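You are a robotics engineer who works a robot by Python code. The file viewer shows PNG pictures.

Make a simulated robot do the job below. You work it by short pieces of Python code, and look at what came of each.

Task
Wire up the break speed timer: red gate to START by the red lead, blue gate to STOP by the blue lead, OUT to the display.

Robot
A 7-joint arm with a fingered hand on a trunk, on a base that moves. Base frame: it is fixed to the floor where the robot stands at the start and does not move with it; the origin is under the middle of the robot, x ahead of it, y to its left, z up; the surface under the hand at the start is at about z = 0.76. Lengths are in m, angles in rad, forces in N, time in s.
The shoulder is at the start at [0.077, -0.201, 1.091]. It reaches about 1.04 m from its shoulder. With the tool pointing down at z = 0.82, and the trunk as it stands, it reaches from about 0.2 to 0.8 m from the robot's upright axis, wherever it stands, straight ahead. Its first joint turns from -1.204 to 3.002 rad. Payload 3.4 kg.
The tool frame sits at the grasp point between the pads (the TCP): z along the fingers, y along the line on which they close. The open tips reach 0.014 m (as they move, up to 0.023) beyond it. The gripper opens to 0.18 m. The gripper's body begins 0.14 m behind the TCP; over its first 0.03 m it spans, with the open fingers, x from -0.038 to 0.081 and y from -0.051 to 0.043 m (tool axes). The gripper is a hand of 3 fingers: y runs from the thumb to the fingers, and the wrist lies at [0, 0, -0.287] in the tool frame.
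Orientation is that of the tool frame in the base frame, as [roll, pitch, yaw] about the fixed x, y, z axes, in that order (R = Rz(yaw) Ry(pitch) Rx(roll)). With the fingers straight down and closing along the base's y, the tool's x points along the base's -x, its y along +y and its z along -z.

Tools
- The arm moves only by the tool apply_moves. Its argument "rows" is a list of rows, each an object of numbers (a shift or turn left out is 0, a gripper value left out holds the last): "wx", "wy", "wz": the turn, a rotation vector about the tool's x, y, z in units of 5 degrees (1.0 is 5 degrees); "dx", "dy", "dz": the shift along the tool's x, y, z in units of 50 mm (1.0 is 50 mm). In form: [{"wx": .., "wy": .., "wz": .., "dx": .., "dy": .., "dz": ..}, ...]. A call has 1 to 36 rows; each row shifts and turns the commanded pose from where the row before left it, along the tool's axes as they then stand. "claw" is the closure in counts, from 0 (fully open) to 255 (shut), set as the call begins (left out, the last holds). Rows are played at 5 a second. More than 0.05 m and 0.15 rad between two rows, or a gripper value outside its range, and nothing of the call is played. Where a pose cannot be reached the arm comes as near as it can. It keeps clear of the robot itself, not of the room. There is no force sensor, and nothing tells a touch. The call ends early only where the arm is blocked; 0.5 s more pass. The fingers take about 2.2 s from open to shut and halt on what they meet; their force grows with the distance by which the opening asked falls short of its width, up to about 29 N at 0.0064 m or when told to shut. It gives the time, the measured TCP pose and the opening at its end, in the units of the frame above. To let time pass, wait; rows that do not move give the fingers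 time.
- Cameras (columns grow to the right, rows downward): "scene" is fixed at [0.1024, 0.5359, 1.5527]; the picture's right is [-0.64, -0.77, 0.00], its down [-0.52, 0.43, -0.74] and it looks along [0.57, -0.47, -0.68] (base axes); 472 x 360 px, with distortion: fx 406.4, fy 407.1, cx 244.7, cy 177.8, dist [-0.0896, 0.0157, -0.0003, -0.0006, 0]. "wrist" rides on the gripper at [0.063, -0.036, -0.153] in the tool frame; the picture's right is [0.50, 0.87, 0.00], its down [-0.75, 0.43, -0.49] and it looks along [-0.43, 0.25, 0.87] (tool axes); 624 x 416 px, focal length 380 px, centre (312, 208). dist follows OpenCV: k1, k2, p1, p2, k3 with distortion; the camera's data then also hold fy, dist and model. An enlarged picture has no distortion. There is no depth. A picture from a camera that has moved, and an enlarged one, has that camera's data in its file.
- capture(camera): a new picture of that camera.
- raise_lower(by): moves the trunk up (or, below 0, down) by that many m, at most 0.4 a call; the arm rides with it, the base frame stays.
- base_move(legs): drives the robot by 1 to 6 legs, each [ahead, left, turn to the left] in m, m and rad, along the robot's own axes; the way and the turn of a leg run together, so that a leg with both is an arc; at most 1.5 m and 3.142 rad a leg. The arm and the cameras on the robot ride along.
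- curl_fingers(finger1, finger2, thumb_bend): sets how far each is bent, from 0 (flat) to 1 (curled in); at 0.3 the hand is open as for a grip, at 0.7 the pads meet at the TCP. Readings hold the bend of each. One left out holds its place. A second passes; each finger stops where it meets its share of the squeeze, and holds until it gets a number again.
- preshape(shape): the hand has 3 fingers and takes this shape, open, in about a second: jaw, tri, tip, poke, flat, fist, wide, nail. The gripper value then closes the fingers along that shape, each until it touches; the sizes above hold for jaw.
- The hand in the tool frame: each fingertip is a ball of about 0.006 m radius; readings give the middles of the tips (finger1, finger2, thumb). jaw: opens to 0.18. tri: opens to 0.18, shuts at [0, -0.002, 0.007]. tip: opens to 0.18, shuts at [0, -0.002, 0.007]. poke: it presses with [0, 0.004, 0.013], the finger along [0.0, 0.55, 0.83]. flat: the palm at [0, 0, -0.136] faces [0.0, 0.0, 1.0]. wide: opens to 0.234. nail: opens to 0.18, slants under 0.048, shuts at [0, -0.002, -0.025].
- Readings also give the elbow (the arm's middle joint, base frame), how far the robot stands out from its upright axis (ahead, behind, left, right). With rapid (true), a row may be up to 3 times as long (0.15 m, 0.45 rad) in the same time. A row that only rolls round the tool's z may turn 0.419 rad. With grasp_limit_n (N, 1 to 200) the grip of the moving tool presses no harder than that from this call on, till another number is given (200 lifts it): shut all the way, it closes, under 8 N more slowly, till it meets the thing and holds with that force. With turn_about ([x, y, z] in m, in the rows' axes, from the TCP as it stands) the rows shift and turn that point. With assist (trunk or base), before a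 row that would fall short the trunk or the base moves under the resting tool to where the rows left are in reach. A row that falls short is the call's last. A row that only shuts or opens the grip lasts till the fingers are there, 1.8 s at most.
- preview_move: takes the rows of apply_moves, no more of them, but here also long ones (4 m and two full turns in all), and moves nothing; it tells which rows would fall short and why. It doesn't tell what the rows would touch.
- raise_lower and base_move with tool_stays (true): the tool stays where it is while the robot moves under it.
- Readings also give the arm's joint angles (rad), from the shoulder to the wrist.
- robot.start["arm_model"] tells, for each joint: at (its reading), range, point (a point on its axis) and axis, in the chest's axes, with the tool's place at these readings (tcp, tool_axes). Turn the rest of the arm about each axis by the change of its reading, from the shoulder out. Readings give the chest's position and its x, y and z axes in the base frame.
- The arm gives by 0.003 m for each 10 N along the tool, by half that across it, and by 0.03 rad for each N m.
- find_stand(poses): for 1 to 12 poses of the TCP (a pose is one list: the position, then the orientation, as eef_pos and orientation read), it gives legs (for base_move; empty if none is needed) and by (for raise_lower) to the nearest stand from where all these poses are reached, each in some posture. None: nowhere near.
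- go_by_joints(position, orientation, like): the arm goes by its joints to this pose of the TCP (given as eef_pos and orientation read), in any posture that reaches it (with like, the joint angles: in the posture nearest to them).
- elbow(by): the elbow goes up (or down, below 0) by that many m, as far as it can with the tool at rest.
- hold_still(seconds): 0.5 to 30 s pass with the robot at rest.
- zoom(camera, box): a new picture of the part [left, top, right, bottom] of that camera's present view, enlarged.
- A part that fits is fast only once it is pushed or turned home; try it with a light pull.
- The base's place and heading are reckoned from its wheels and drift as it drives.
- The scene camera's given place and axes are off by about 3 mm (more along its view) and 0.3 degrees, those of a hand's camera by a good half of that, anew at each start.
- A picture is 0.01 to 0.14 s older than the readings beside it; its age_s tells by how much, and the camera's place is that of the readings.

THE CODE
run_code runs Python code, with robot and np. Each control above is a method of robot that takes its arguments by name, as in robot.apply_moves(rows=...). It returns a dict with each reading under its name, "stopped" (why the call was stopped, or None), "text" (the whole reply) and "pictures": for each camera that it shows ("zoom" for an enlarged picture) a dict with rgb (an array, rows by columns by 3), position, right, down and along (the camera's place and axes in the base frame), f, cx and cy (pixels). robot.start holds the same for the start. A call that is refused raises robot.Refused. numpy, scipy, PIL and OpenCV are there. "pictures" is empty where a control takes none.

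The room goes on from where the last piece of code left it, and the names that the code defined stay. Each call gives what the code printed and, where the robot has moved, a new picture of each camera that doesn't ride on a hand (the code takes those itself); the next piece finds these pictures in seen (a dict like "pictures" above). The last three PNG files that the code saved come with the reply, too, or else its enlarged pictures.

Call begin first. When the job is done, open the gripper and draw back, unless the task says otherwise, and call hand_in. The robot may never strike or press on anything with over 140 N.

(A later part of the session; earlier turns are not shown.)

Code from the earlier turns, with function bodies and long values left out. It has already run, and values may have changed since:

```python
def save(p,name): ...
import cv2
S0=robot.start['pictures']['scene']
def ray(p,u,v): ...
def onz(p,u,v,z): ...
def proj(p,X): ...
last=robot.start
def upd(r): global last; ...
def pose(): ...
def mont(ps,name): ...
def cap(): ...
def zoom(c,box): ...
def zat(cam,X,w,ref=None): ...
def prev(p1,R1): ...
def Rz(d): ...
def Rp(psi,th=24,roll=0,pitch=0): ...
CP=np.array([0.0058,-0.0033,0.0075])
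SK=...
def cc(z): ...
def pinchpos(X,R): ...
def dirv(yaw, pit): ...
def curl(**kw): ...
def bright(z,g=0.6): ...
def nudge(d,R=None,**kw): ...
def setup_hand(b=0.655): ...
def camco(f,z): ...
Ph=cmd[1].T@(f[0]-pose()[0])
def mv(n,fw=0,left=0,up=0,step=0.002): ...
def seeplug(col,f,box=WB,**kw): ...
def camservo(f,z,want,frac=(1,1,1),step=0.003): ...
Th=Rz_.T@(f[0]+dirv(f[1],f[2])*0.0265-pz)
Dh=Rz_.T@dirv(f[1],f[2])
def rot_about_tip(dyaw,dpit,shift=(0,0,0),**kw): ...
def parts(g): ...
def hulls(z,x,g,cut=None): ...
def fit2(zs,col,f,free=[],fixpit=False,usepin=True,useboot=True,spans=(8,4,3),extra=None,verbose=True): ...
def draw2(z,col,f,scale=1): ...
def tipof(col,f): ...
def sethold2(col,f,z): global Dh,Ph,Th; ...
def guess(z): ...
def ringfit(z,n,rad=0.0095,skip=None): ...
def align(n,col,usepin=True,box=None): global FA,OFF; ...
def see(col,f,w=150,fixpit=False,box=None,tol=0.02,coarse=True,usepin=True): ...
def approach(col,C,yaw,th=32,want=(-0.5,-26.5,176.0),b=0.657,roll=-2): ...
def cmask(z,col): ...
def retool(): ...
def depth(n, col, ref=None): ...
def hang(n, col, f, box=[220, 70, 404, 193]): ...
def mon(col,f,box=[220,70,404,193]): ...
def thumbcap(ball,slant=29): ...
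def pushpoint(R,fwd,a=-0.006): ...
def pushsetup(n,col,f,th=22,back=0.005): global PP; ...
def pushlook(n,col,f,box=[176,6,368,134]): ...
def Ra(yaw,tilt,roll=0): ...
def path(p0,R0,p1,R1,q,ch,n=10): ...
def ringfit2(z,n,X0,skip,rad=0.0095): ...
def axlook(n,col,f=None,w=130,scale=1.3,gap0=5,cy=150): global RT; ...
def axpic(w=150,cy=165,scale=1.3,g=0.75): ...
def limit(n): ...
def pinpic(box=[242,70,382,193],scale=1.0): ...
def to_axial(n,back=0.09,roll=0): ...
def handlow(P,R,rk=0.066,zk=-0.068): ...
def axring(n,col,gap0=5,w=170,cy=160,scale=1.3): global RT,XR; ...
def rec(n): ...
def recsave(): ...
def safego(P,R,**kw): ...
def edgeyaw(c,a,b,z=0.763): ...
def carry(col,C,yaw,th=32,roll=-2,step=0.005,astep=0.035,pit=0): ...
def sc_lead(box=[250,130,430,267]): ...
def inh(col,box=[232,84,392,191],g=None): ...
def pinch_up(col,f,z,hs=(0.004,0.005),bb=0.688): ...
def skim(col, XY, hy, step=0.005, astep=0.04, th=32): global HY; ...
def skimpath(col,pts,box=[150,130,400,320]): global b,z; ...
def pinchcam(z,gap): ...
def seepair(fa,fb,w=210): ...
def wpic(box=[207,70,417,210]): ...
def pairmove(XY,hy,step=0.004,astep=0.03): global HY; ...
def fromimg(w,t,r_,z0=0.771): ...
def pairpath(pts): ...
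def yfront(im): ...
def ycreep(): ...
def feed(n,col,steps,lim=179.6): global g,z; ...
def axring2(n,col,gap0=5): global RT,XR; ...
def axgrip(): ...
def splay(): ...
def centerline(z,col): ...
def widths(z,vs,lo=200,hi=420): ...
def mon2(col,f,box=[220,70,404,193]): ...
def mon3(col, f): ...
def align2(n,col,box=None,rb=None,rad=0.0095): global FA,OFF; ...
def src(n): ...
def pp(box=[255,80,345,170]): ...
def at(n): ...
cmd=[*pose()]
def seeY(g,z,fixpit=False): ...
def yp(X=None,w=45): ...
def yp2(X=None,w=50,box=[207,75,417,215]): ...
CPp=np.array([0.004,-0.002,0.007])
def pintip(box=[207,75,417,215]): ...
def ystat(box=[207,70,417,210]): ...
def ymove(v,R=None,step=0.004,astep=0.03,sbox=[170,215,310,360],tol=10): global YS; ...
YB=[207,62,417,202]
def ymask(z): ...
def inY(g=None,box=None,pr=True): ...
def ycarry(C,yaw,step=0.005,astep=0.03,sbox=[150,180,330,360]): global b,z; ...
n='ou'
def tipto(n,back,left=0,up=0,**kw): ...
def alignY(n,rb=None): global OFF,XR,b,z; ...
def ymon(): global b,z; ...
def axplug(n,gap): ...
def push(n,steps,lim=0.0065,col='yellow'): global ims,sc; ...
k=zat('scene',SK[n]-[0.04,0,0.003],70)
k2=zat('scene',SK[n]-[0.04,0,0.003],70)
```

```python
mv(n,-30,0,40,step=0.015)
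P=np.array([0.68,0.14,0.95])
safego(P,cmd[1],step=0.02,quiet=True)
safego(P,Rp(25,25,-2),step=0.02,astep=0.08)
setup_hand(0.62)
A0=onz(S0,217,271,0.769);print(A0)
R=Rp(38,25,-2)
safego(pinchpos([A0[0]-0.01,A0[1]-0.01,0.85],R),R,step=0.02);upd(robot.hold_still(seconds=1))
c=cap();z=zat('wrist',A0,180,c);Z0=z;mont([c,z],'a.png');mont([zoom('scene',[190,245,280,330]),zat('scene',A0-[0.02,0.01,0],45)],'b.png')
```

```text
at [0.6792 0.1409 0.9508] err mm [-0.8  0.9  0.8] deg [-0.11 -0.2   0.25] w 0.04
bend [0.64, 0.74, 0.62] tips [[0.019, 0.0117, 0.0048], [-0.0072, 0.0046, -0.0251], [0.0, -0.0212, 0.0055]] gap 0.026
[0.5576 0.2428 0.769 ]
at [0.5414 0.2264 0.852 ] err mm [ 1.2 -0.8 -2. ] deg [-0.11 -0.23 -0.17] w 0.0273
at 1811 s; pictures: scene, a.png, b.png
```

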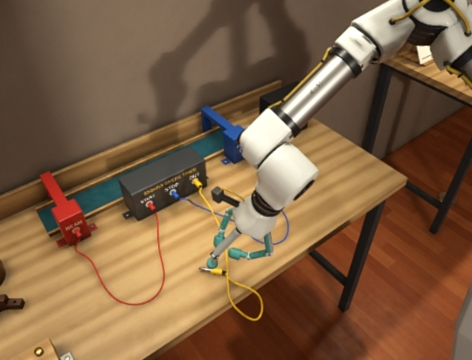

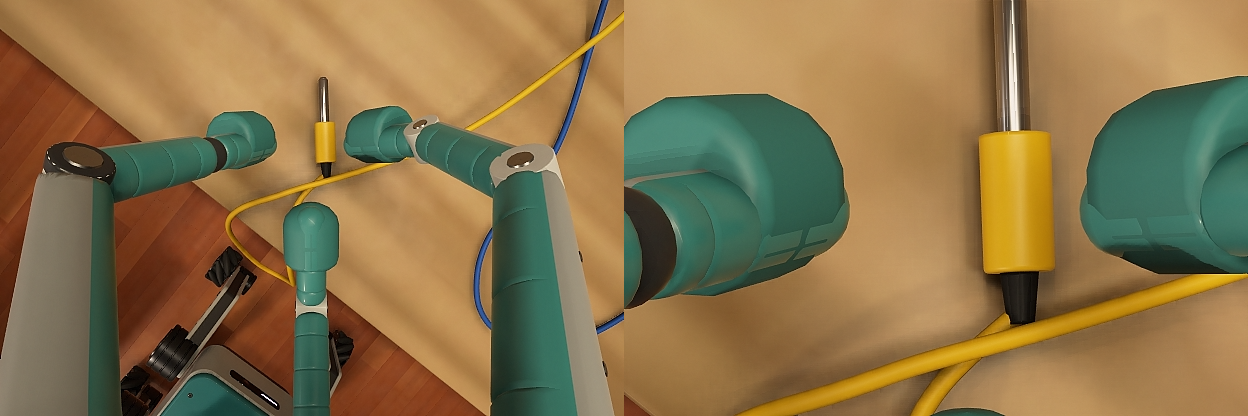

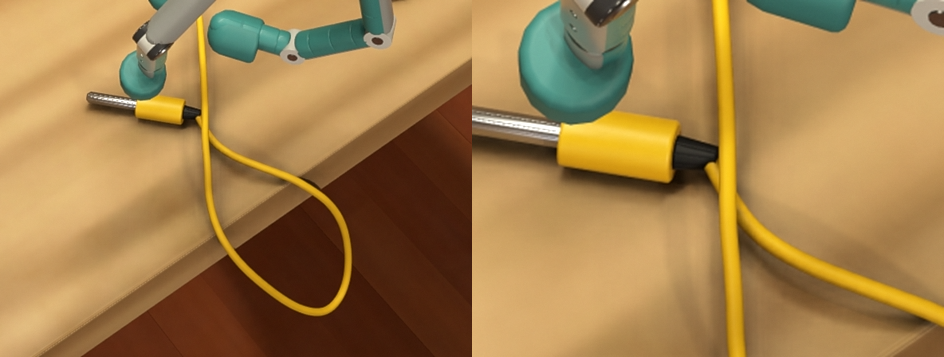

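```python
wc=cc(c)
P1=onz(wc,330,178,0.771);P2=onz(wc,470,130,0.766);dc=P2-P1;yawc=np.degrees(np.arctan2(dc[1],dc[0]));print(P1,P2,yawc)
TA=onz(wc,323,77,0.769);print('A tip',TA)
PC=P1+dirv(yawc,0)*0.045;HY=yawc
R=Rp(HY,12,-3)
safego(pinchpos([PC[0],PC[1],0.83],R),R,step=0.012,astep=0.07);upd(robot.hold_still(seconds=0.7))
zw=zoom('wrist',[192,80,432,240]);zs=zat('scene',PC,70);mont([zw,zs],'a.png')
```

```text
[0.5505 0.2133 0.771 ] [0.6353 0.1573 0.766 ] -33.46193122740288
A tip [0.6002 0.2577 0.769 ]
at [0.5823 0.1932 0.8357] err mm [ 0.8 -0.1 -0.2] deg [ 0.12 -0.18  0.12] w 0.0273
at 1816 s; pictures: scene, a.png
```

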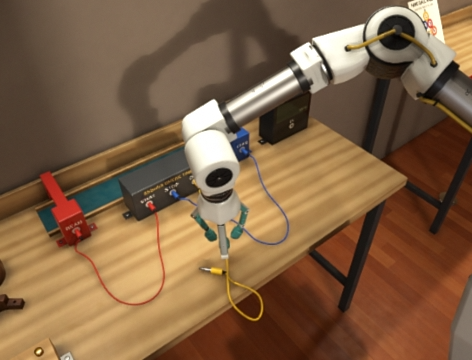

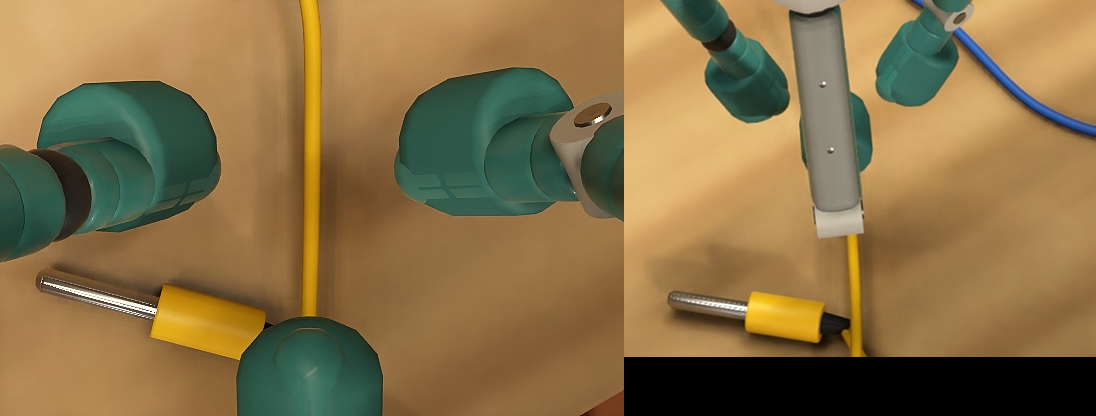

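```python
d=dirv(HY,0);rt=dirv(HY-90,0)
def cordpx(z,rows):
    m=ymask(z);out=[]
    for v in rows:
        xs=np.nonzero(m[v])[0]
        if len(xs):
            gr=np.split(xs,np.nonzero(np.diff(xs)>1)[0]+1);gr=[g for g in gr if 6<len(g)<30]
            if len(gr)==1: out.append((gr[0].mean(),v))
    return out
V=[]
for s in (-25,25):
    R=Rp(HY,12,-3+s);safego(pinchpos([PC[0],PC[1],0.83]-rt*0.06*np.tan(np.radians(s))*-1,R),R,step=0.012,astep=0.08);upd(robot.hold_still(seconds=0.7))
    V.append(zoom('wrist',[172,60,452,247]))
mont(V,'a.png')
def plane_hit(z,u,v,z2,pts2):
    o,dd=ray(cc(z),u,v);o2,d1=ray(cc(z2),*pts2[0]);_,d2=ray(cc(z2),*pts2[1]);nn=np.cross(d1,d2);return o+dd*((o2-o)@nn)/(dd@nn)
pa=cordpx(V[0],range(20,300,20));pb=cordpx(V[1],range(20,300,20));print(pa);print(pb)
```

```text
NOT IN REACH would fall short: row 3 (row 3: joint 2 at its end (1 is at the shoulder); short by 0.006 m and 0.087 rad; the last pose is in reach with the trunk moved by -0.15 m; with assist the robot looks for a place from which the rows are in reach)
fingertips at the last pose, as now bent (base frame): [[0.5
at [0.5631 0.1691 0.8353] err mm [-1.6  1.3 -0.2] deg [-0.22  0.02 -0.17] w 0.0276
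[(np.float64(304.5), 20), (np.float64(307.5), 40), (np.float64(310.5), 60), (np.float64(312.0), 80), (np.float64(312.0), 100), (np.float64(312.0), 120), (np.float64(311.5), 140), (np.float64(311.5), 160), (np.float64(312.0), 180), (np.float64(311.5), 200), (np.float64(311.5), 220), (np.float64(310.5), 240), (np.float64(310.0), 260), (np.float64(310.0), 280)]
[(np.float64(284.5), 20), (np.float64(289.5), 40), (np.float64(294.0), 60), (np.float64(297.5), 80), (np.float64(299.5), 100), (np.float64(301.5), 120), (np.float64(304.0), 140), (np.float64(305.0), 160), (np.float64(305.0), 180), (np.float64(305.5), 200), (np.float64(306.0), 220), (np.float64(307.0), 240), (np.float64(306.0), 260), (np.float64(306.0), 280)]
at 1820 s; pictures: scene, a.png
```

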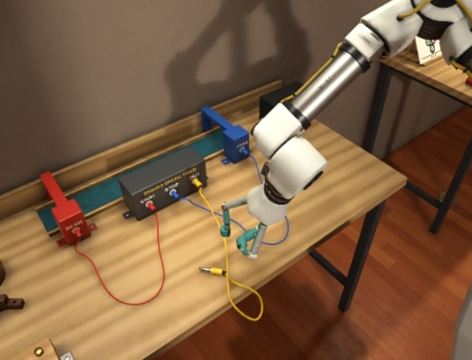

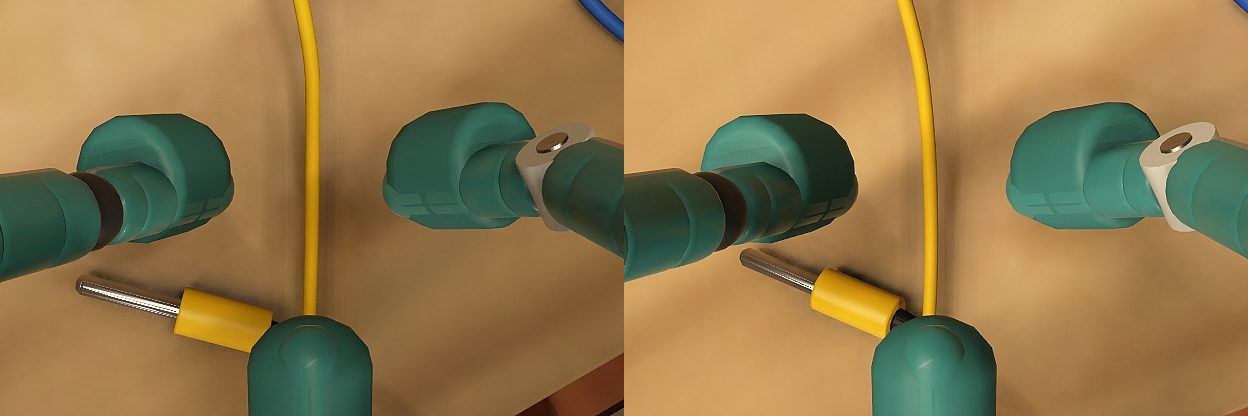

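```python
for (u,v) in pb[2:]:
    best=None
    for k in range(len(pa)-1):
        X=plane_hit(V[1],u,v,V[0],pa[k:k+2]);uu,vv=proj(cc(V[0]),X)
        e=abs(vv-(pa[k][1]+pa[k+1][1])/2)
        if best is None or e<best[0]: best=(e,X)
    print(v,np.round(best[1],4),round((best[1]-P1)@d*1000,1))
```

```text
60 [0.6112 0.1685 0.7831] 75.4
80 [0.607  0.1711 0.7813] 70.4
100 [0.6027 0.1739 0.7801] 65.3
120 [0.5984 0.1768 0.7787] 60.1
140 [0.5939 0.1797 0.7771] 54.7
160 [0.5893 0.1826 0.7767] 49.3
180 [0.5848 0.1857 0.7765] 43.9
200 [0.5802 0.1887 0.7762] 38.3
220 [0.5755 0.1921 0.7754] 32.6
240 [0.5707 0.1954 0.7744] 26.7
260 [0.566  0.1986 0.775 ] 21.0
280 [0.5611 0.2019 0.775 ] 15.2
at 1820 s; pictures: none, as the robot has not moved
```

```python
PC=np.array([0.5925,0.1807,0.777]);R=Rp(HY,10,-3)
safego(np.array([PC[0],PC[1],0.81])-R@CPp,R,step=0.012,astep=0.08);limit(4);curl(finger1=0.66,thumb_bend=0.665)
safego(PC+[0,0,0.008]-R@CPp,R,step=0.005);upd(robot.hold_still(seconds=0.5));ims=[yp2(PC,70)]
z=zoom('wrist',[207,75,417,215]);q=cordpx(z,[235,245,255]);print(q)
off=(np.mean([a for a,_ in q])-311)/6.2;print(off)
nudge(rt*off/1000+[0,0,-0.0095],step=0.003);upd(robot.hold_still(seconds=0.5));ims.append(yp2(PC,70))
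mont(ims,'a.png')
```

```text
at [0.589  0.1863 0.8162] err mm [0.9 2.  0.1] deg [-0.13 -0.1  -0.06] w 0.0276
bend [0.66, 0.74, 0.66] tips [[0.0129, 0.0078, 0.0059], [-0.0072, 0.0046, -0.0251], [0.0, -0.0142, 0.008]] gap 0.0136
at [0.5882 0.1847 0.7928] err mm [0.1 0.4 1.7] deg [-0.13 -0.1  -0.06] w 0.0115
1825.7 [[0.0129, 0.0078, 0.0059], [-0.0072, 0.0046, -0.0251], [0.0, -0.0142, 0.008]] CP [0.5941 0.1803 0.7867] err [-0.5  0.5  1.1]
[(np.float64(297.0), 235), (np.float64(296.5), 245), (np.float64(296.5), 255)]
-2.3118279569892444
1827.4 [[0.0129, 0.0078, 0.0059], [-0.0072, 0.0046, -0.0251], [0.0, -0.0142, 0.008]] CP [0.5953 0.1814 0.7754] err [-0.5 -0.3 -0.7]
at 1827 s; pictures: scene, a.png
```

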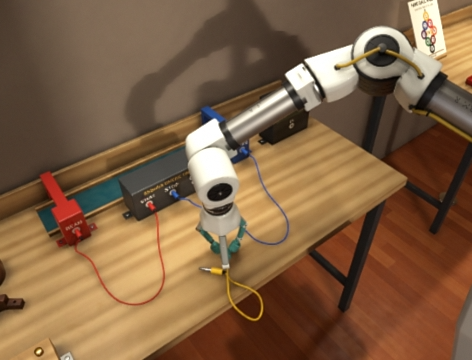

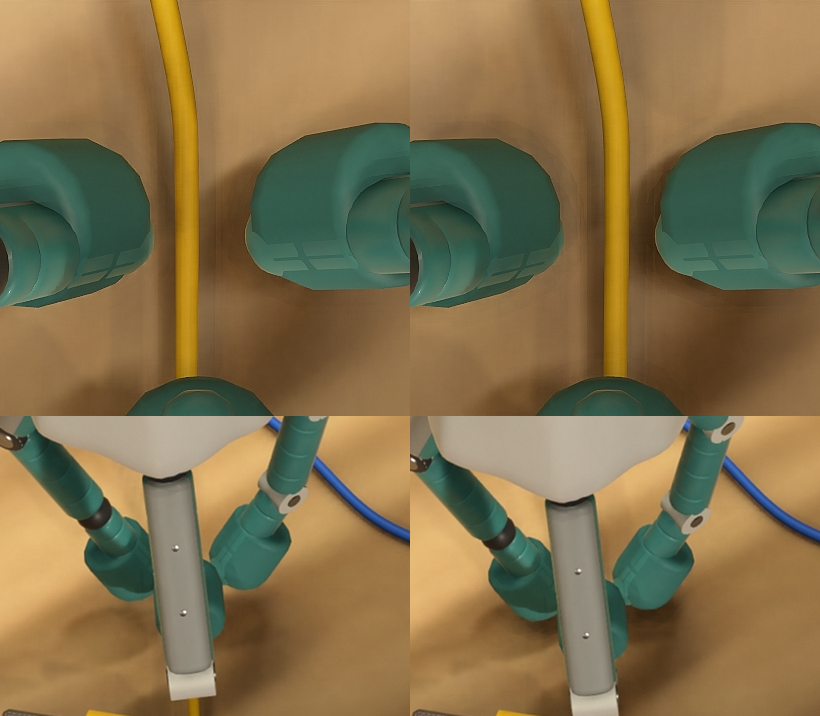

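```python
nudge([0,0,-0.0015],step=0.003);curl(finger1=0.70,thumb_bend=0.70);upd(robot.hold_still(seconds=0.6))
SB=[160,190,310,340]
def yp3():
    c=cap();a=np.asarray(zoom('scene',SB)['rgb']).astype(np.uint8);a=cv2.resize(a,(410,int(410*a.shape[0]/a.shape[1])))
    print(last['time_s'],last['fingertips'],'CP',np.round(pose()[0]+pose()[1]@CP,4))
    return np.vstack([bright(c,0.9)[:,107:517],a])
ims=[yp3()]
for h in (0.008,0.014):
    nudge([0,0,h],step=0.004);upd(robot.hold_still(seconds=0.6));ims.append(yp3())
mont(ims,'a.png')
```

```text
bend [0.69, 0.74, 0.7] tips [[0.0081, 0.0049, 0.0076], [-0.0072, 0.0046, -0.0251], [0.0005, -0.0069, 0.0081]] gap 0.002
1829.6 [[0.0081, 0.0049, 0.0076], [-0.0072, 0.0046, -0.0251], [0.0005, -0.0069, 0.0081]] CP [0.5946 0.1816 0.7752]
1831.3 [[0.0081, 0.0049, 0.0076], [-0.0072, 0.0046, -0.0251], [0.0005, -0.0069, 0.0081]] CP [0.5952 0.1828 0.7825]
1833.2 [[0.0081, 0.0049, 0.0076], [-0.0072, 0.0046, -0.0251], [0.0005, -0.0069, 0.0081]] CP [0.5943 0.1816 0.7955]
at 1833 s; pictures: scene, a.png
```

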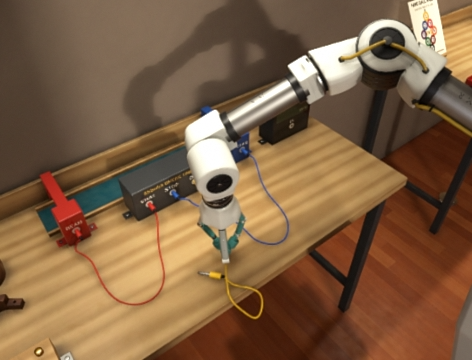

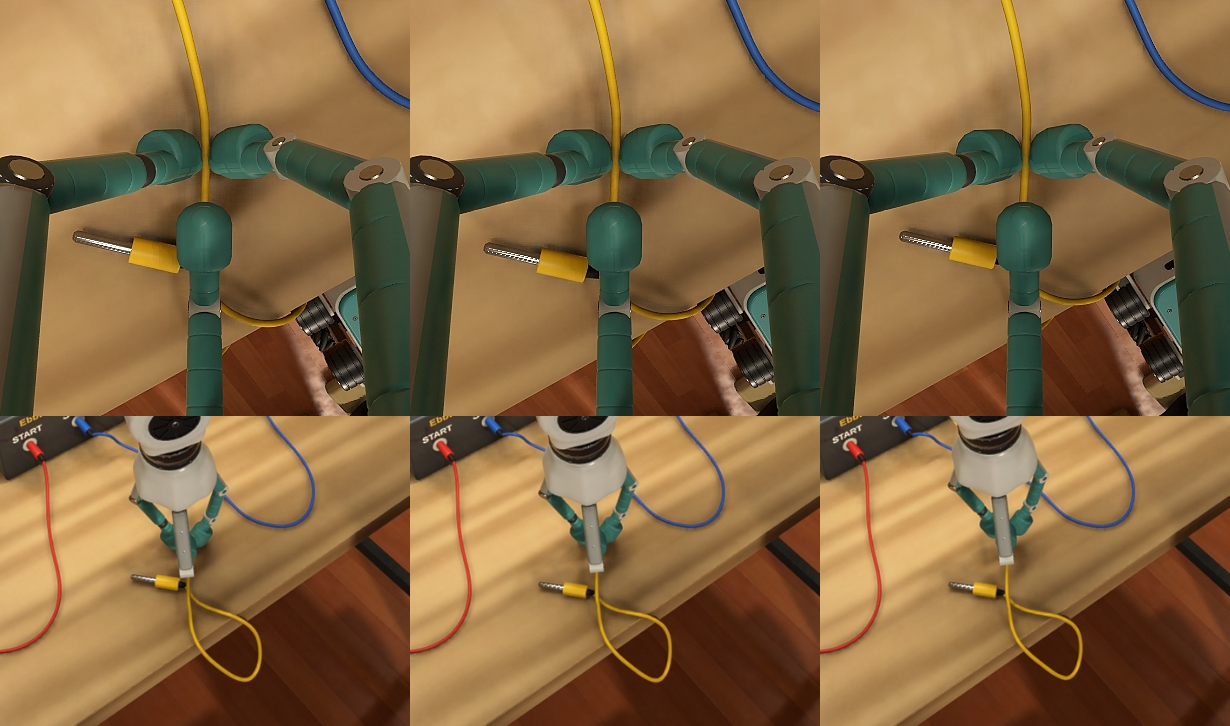

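```python
ims=[]
for P,hy in (((0.603,0.205,0.806),-30),((0.612,0.235,0.808),-26),((0.622,0.265,0.806),-22)):
    R=Rp(hy,10,-3);safego(np.array(P)-R@CPp,R,step=0.006,astep=0.04,quiet=True);upd(robot.hold_still(seconds=0.6));ims.append(yp3())
mont(ims,'a.png')
```

```text
1835.5 [[0.0081, 0.0049, 0.0076], [-0.0072, 0.0046, -0.0251], [0.0005, -0.0069, 0.0081]] CP [0.6042 0.2026 0.8058]
1837.9 [[0.0081, 0.0049, 0.0076], [-0.0072, 0.0046, -0.0251], [0.0005, -0.0069, 0.0081]] CP [0.6137 0.2336 0.8067]
1840.2 [[0.0061, 0.0037, 0.0078], [-0.0072, 0.0046, -0.0251], [0.0004, -0.007, 0.0085]] CP [0.6244 0.2654 0.8057]
at 1840 s; pictures: scene, a.png
```

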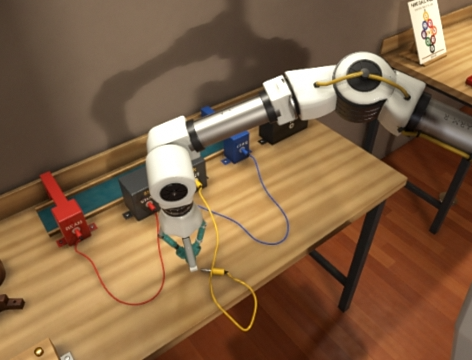

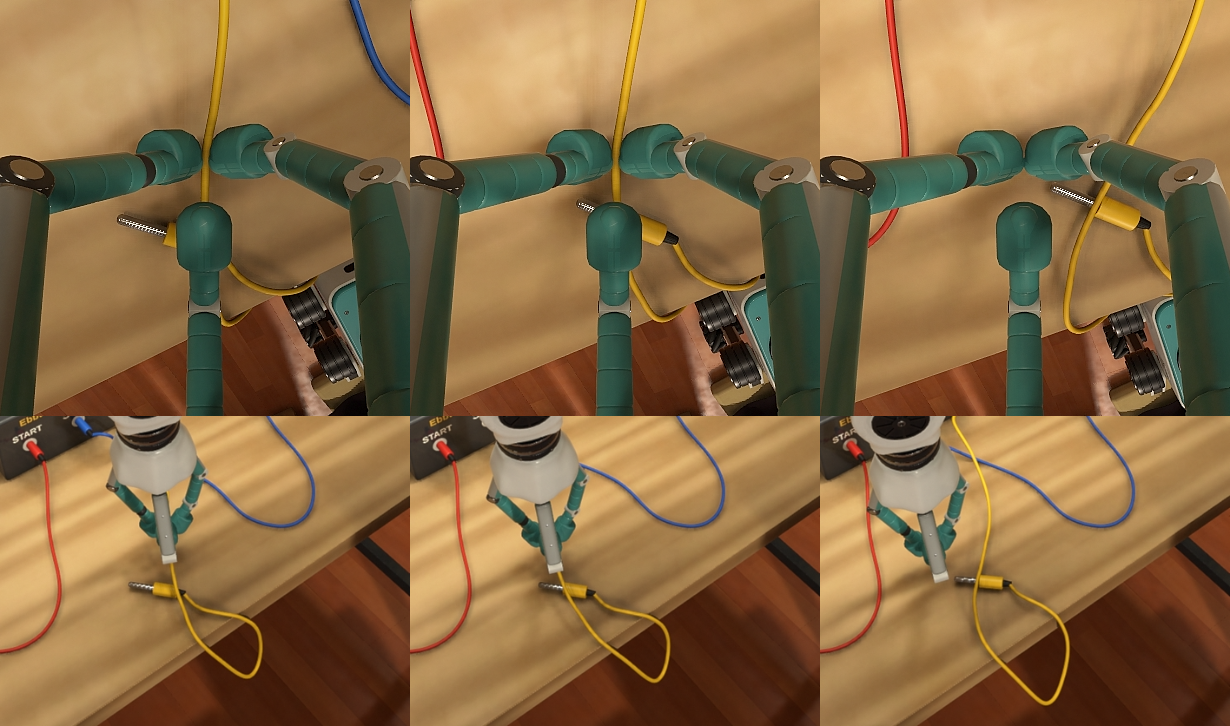

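```python
curl(finger1=0.625,thumb_bend=0.625)
A0=onz(S0,218,272,0.769);HY=45;R=Rp(HY,26,-3)
safego(pinchpos([0.6,0.25,0.83],cmd[1]),cmd[1],step=0.012,quiet=True)
safego(pinchpos([A0[0],A0[1],0.815],R),R,step=0.012,astep=0.08);upd(robot.hold_still(seconds=0.8))
c=cap();z=zoom('wrist',[207,55,417,195]);Z0=z;mont([c,z],'a.png');mont([zoom('scene',[180,245,280,335]),zat('scene',A0,45)],'b.png')
```

```text
bend [0.65, 0.74, 0.65] tips [[0.0149, 0.0091, 0.0071], [-0.0072, 0.0046, -0.0251], [-0.0001, -0.0168, 0.0063]] gap 0.0179
at [0.5467 0.2361 0.8182] err mm [-0.6 -0.1 -0.6] deg [ 0.1  -0.31 -0.06] w 0.0265
at 1848 s; pictures: scene, a.png, b.png
```

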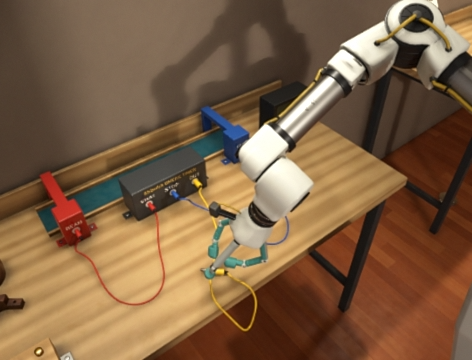

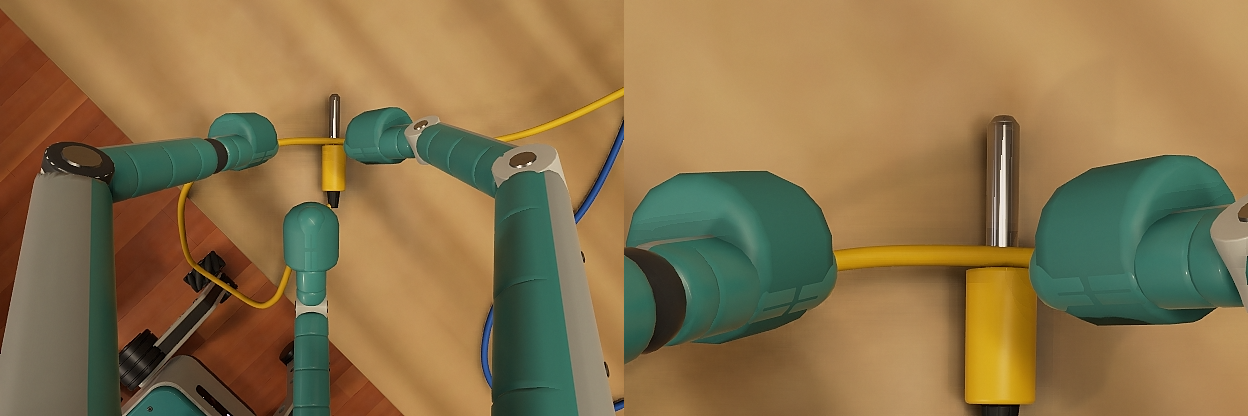

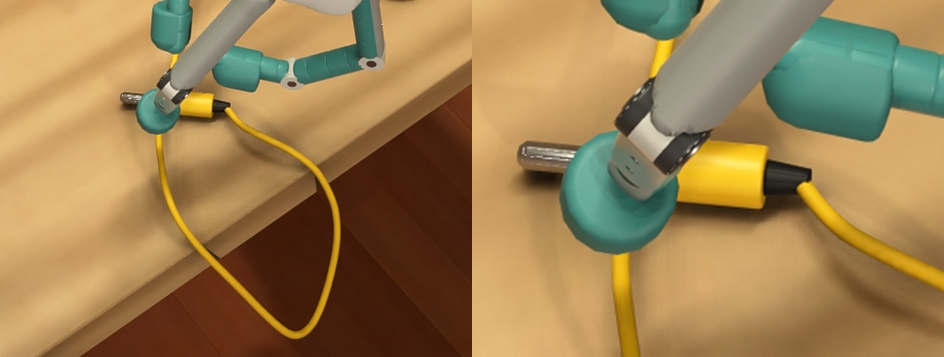

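```python
fA=fromimg(cc(Z0),(379,116),(377,268),0.7686);print(fA)
HY=fA[1];d=dirv(HY,0);rt=dirv(HY-90,0);R=Rp(HY,31,-3)
limit(8);curl(finger1=0.645,thumb_bend=0.655)
safego(pinchpos(fA[0]-d*0.003+[0,0,0.02],R),R,step=0.006,astep=0.05);upd(robot.hold_still(seconds=0.6))
z=zoom('wrist',YB);g=seeY(fA,z);save(dict(rgb=draw2(z,'yellow',g)),'b.png');save(dict(rgb=yp2(fA[0],box=YB)),'a.png')
```

```text
(array([0.5639, 0.2281, 0.7686]), np.float64(44.180236984096844), 0)
bend [0.64, 0.74, 0.64] tips [[0.0179, 0.0098, 0.0071], [-0.0072, 0.0046, -0.0251], [-0.0004, -0.0183, 0.0069]] gap 0.0215
at [0.5551 0.2192 0.7905] err mm [ 0.3 -0.3 -1.1] deg [-0.15 -0.03  0.15] w 0.0181
1851.1 [0.5618 0.2285 0.7726] yaw 44.1 pit 0.0 cam [ -3.7 -25.2 193. ]
1851.1 [[0.0179, 0.0098, 0.0071], [-0.0072, 0.0046, -0.0251], [-0.0004, -0.0183, 0.0069]] CP [0.5614 0.2253 0.7891] err [-0.5 -0.6  0.9]
at 1851 s; pictures: scene, b.png, a.png
```

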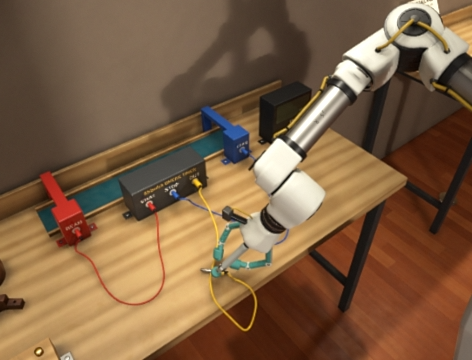

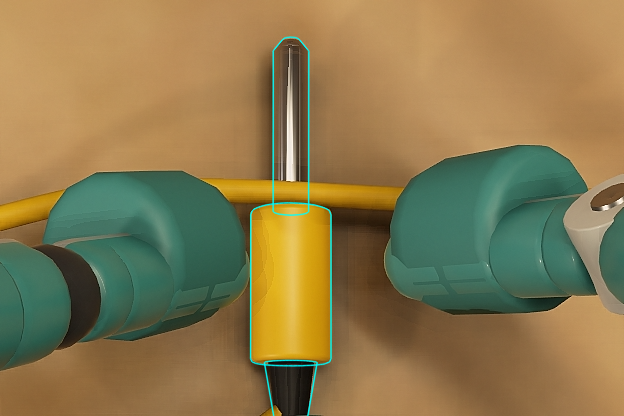

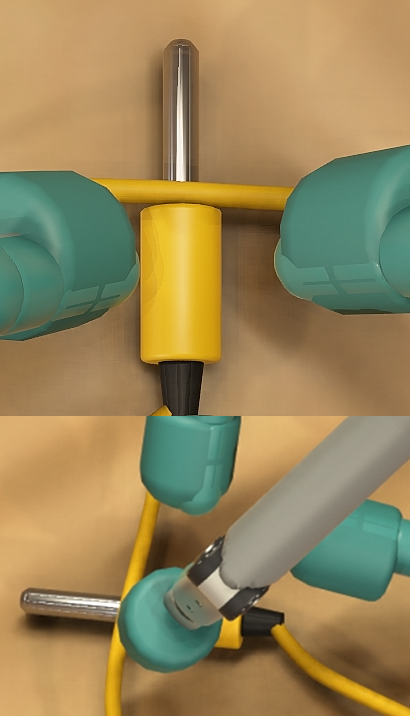

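```python
ims=[]
for v in (-rt*0.004-d*0.005+[0,0,-0.011],[0,0,-0.0075],d*0.005):
    nudge(v,step=0.004);upd(robot.hold_still(seconds=0.5));ims.append(yp2(fA[0],box=YB))
mont(ims,'a.png');z=zoom('wrist',YB);g=seeY(g,z);save(dict(rgb=draw2(z,'yellow',g)),'b.png')
```

```text
1852.9 [[0.0179, 0.0098, 0.0071], [-0.0072, 0.0046, -0.0251], [-0.0004, -0.0183, 0.0069]] CP [0.556  0.2248 0.7768] err [ 0.5 -0.5 -0.4]
1854.2 [[0.0179, 0.0098, 0.0071], [-0.0072, 0.0046, -0.0251], [-0.0004, -0.0183, 0.0069]] CP [0.5562 0.2242 0.7709] err [ 0.7 -1.1  1.2]
1855.5 [[0.0179, 0.0098, 0.0071], [-0.0072, 0.0046, -0.0251], [-0.0004, -0.0183, 0.0069]] CP [0.5591 0.2287 0.7707] err [-0. -0.  1.]
1855.5 [0.5625 0.2273 0.7731] yaw 44.6 pit 5.0 cam [  1.2 -25.8 174.8]
at 1856 s; pictures: scene, a.png, b.png
```

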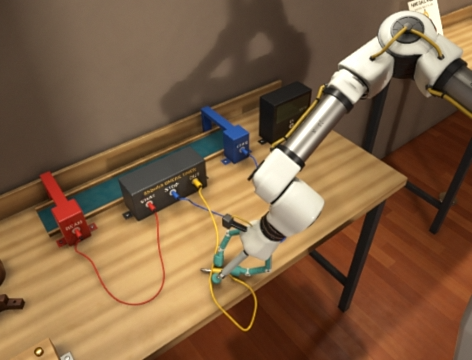

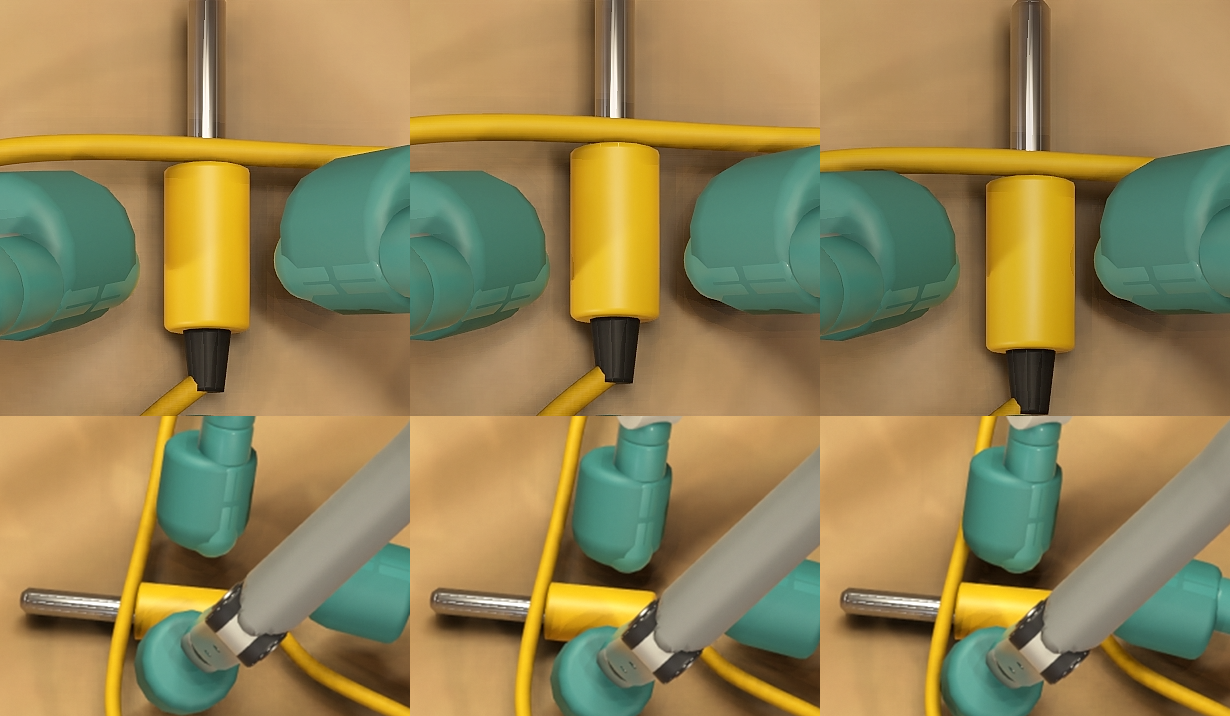

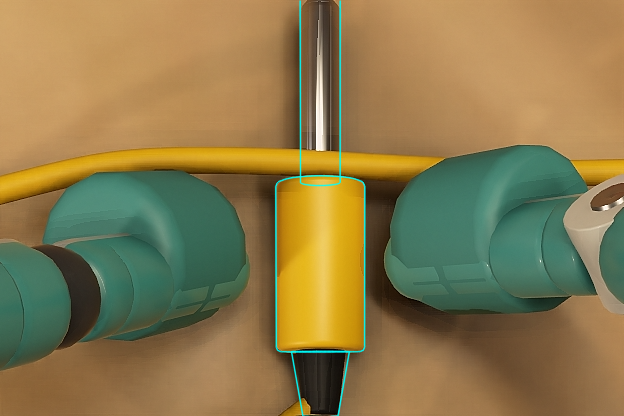

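```python
ims=[]
nudge(d*0.004+rt*0.0003+[0,0,-0.0005],step=0.002);upd(robot.hold_still(seconds=0.5));ims.append(yp2(fA[0],box=YB))
curl(finger1=0.685,thumb_bend=0.685);upd(robot.hold_still(seconds=0.7));ims.append(yp2(fA[0],box=YB))
mont(ims,'a.png');z=zoom('wrist',YB);w=cc(z);Cm=np.c_[w['right'],w['down'],w['along']]
b,z=inY((np.array(w['position'])+Cm@np.array([0.5,-21,174.8])/1000,HY,0));save(dict(rgb=draw2(z,'yellow',b)),'b.png')
```

```text
1857.2 [[0.0179, 0.0098, 0.0071], [-0.0072, 0.0046, -0.0251], [-0.0004, -0.0183, 0.0069]] CP [0.5632 0.2322 0.7691] err [ 1.   0.9 -0.1]
bend [0.66, 0.74, 0.68] tips [[0.0132, 0.0077, 0.0074], [-0.0072, 0.0046, -0.0251], [-0.0008, -0.0117, 0.0071]] gap 0.0119
1859.3 [[0.0116, 0.0066, 0.008], [-0.0072, 0.0046, -0.0251], [-0.0008, -0.0117, 0.0071]] CP [0.5632 0.2322 0.7694] err [1.  0.9 0.2]
1859.3 cam [  0.8 -19.7 175.3] yaw 44.8 pit 0.3 at [0.5624 0.2268 0.7722] gap 10.1
at 1859 s; pictures: scene, a.png, b.png
```

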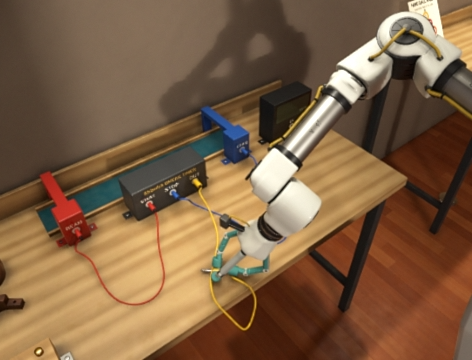

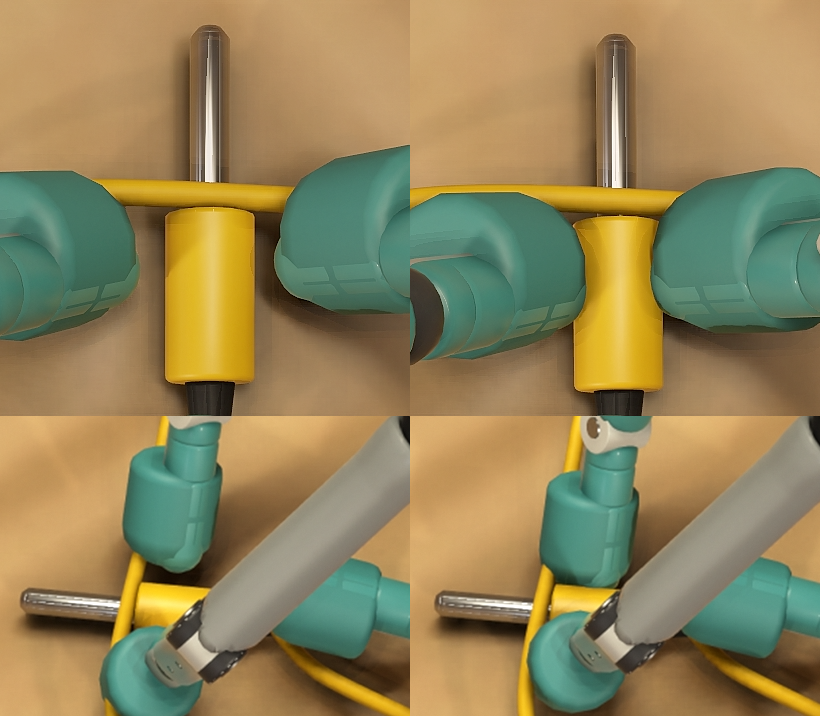

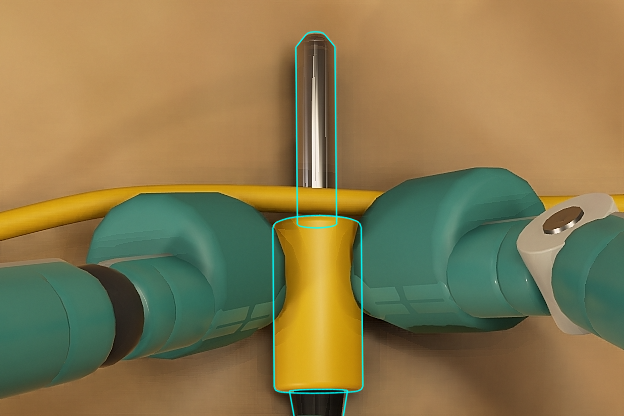

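```python
nudge([0,0,0.001],step=0.002);ims=[]
zc=(cmd[0]+cmd[1]@Ph)[2]
for C,yw in (((0.548,0.209,zc),39),((0.537,0.188,zc),28),((0.532,0.166,zc),15)):
    ok,im=ycarry(C,yw,step=0.004,sbox=[170,200,320,350]);ims.append(im)
    if not ok: break
mont(ims,'a.png')
```

```text
1862.0 cam [  1.  -19.7 175.3] yaw 41.6 pit 1.8 at [0.5495 0.2086 0.7734] gap 10.1
1864.8 cam [  0.9 -20.  174.9] yaw 28.8 pit 0.2 at [0.5382 0.1862 0.7718] gap 10.1
1867.9 cam [ -0.2 -20.9 175. ] yaw 10.5 pit 0.5 at [0.5318 0.165  0.7707] gap 10.9
at 1868 s; pictures: scene, a.png
```

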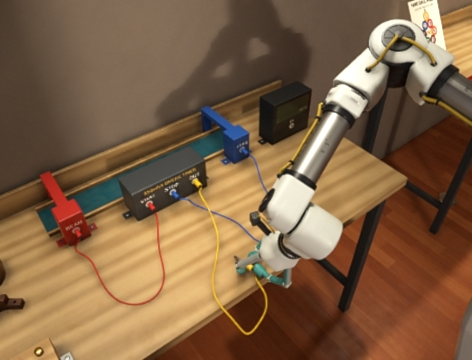

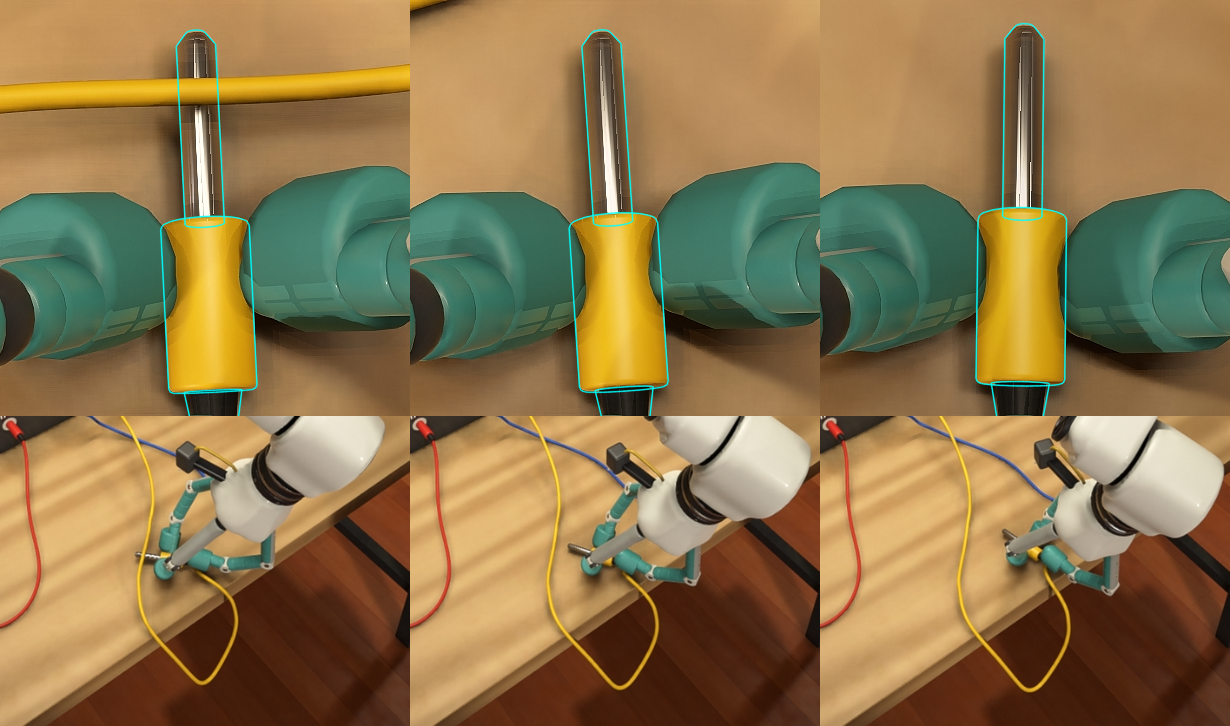

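```python
ims=[];print(last['fingertips'])
for v in ([0.002,0,0.003],[0.012,0,0.005],[0.012,-0.004,0.010]):
    C=cmd[0]+cmd[1]@Ph+v;ok,im=ycarry(C,b[1],step=0.003,sbox=[170,200,320,350]);ims.append(im);print(last['fingertips'])
    if camco(b,z)[2]>177.5: break
mont(ims,'a.png')
```

```text
[[0.0086, 0.0093, 0.008], [-0.0072, 0.0046, -0.0251], [-0.0009, -0.0115, 0.0087]]
1869.4 cam [ -0.6 -20.4 176.2] yaw 3.2 pit 1.6 at [0.5339 0.1663 0.7725] gap 11.1
[[0.0068, 0.0092, 0.0067], [-0.0072, 0.0046, -0.0251], [-0.0003, -0.0127, 0.0088]]
1871.3 cam [ -0.7 -20.3 176.1] yaw 2.9 pit 2.3 at [0.5467 0.1662 0.7767] gap 11.1
[[0.0068, 0.0092, 0.0067], [-0.0072, 0.0046, -0.0251], [-0.0003, -0.0127, 0.0088]]
1873.7 cam [ -0.6 -20.3 176.1] yaw 2.9 pit 2.3 at [0.5575 0.1616 0.7873] gap 11.1
[[0.0068, 0.0092, 0.0067], [-0.0072, 0.0046, -0.0251], [-0.0003, -0.0127, 0.0088]]
at 1874 s; pictures: scene, a.png
```

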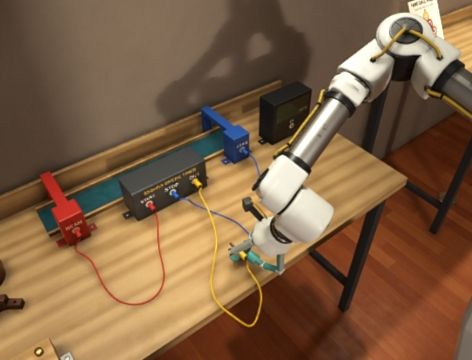

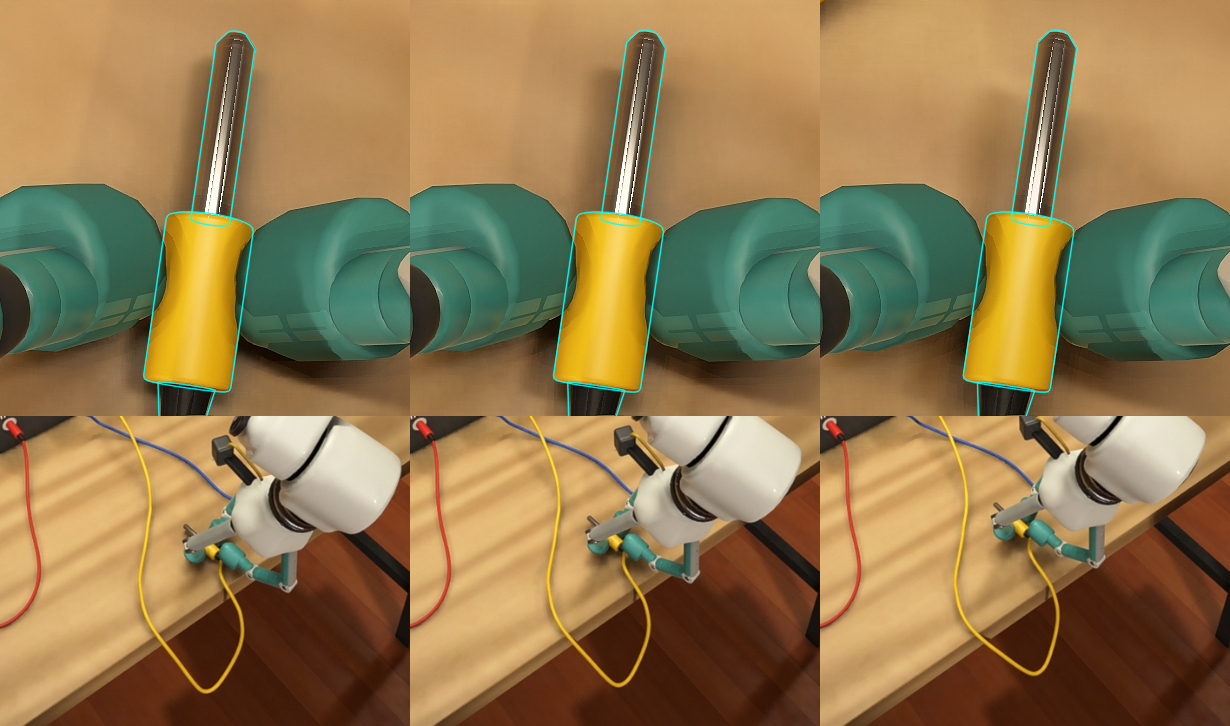

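```python
dcur=cmd[1]@Dh;Rd=Rz(-1.5-np.degrees(np.arctan2(dcur[1],dcur[0])))@cmd[1]
print(prev(SK['di']+[0.015,0,0]-Rd@Th,Rd).split('\n')[0])
ims=[]
for C,yw in (((0.595,0.145,0.797),0),((0.64,0.105,0.802),-3),((0.675,0.05,0.806),-5)):
    ok,im=ycarry(C,yw,step=0.006,sbox=[160,140,360,340]);ims.append(im)
    if not ok: break
mont(ims,'a.png')
```

```text
every row is in reach
1876.3 cam [ -0.6 -20.3 175.8] yaw 0.3 pit 2.4 at [0.5963 0.1449 0.7978] gap 11.1
1879.6 cam [ -0.7 -20.3 175.9] yaw -3.4 pit 1.8 at [0.6406 0.1043 0.801 ] gap 11.1
1883.1 cam [ -0.7 -20.2 175.8] yaw -5.6 pit 1.8 at [0.6759 0.048  0.8057] gap 11.1
at 1883 s; pictures: scene, a.png
```

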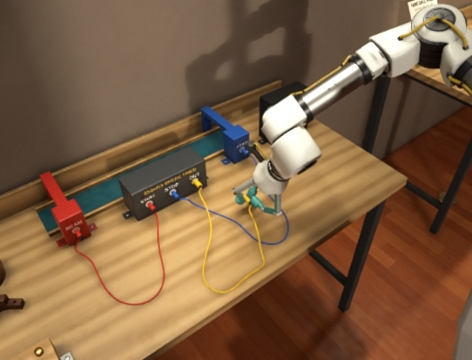

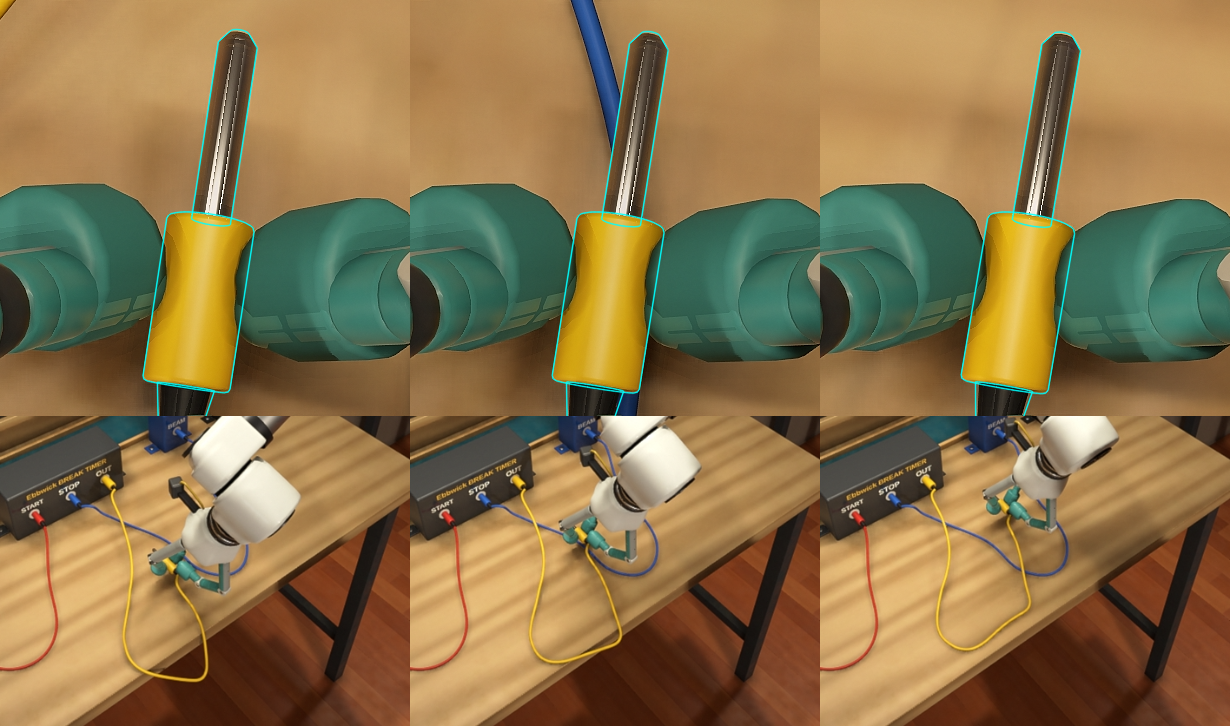

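```python
ims=[]
for C,yw in (((0.695,-0.02,0.812),-5),((0.705,-0.09,0.814),-4),((0.712,-0.16,0.812),-3),((0.722,-0.22,0.810),-2)):
    ok,im=ycarry(C,yw,step=0.007,sbox=[170,90,390,310]);ims.append(im)
    if not ok: break
mont(ims,'a.png')
```

```text
1886.7 cam [ -0.8 -20.1 175.7] yaw -6.5 pit 2.6 at [ 0.6957 -0.0209  0.8128] gap 11.1
1889.9 cam [ -0.9 -20.2 176.2] yaw -4.3 pit 2.7 at [ 0.7051 -0.0904  0.8128] gap 11.1
1893.3 cam [ -0.9 -20.2 176.3] yaw -3.0 pit 3.0 at [ 0.7115 -0.1613  0.8116] gap 11.1
1896.1 cam [ -1.  -20.2 176.5] yaw -2.6 pit 3.8 at [ 0.722  -0.2206  0.8075] gap 11.1
at 1896 s; pictures: scene, a.png
```

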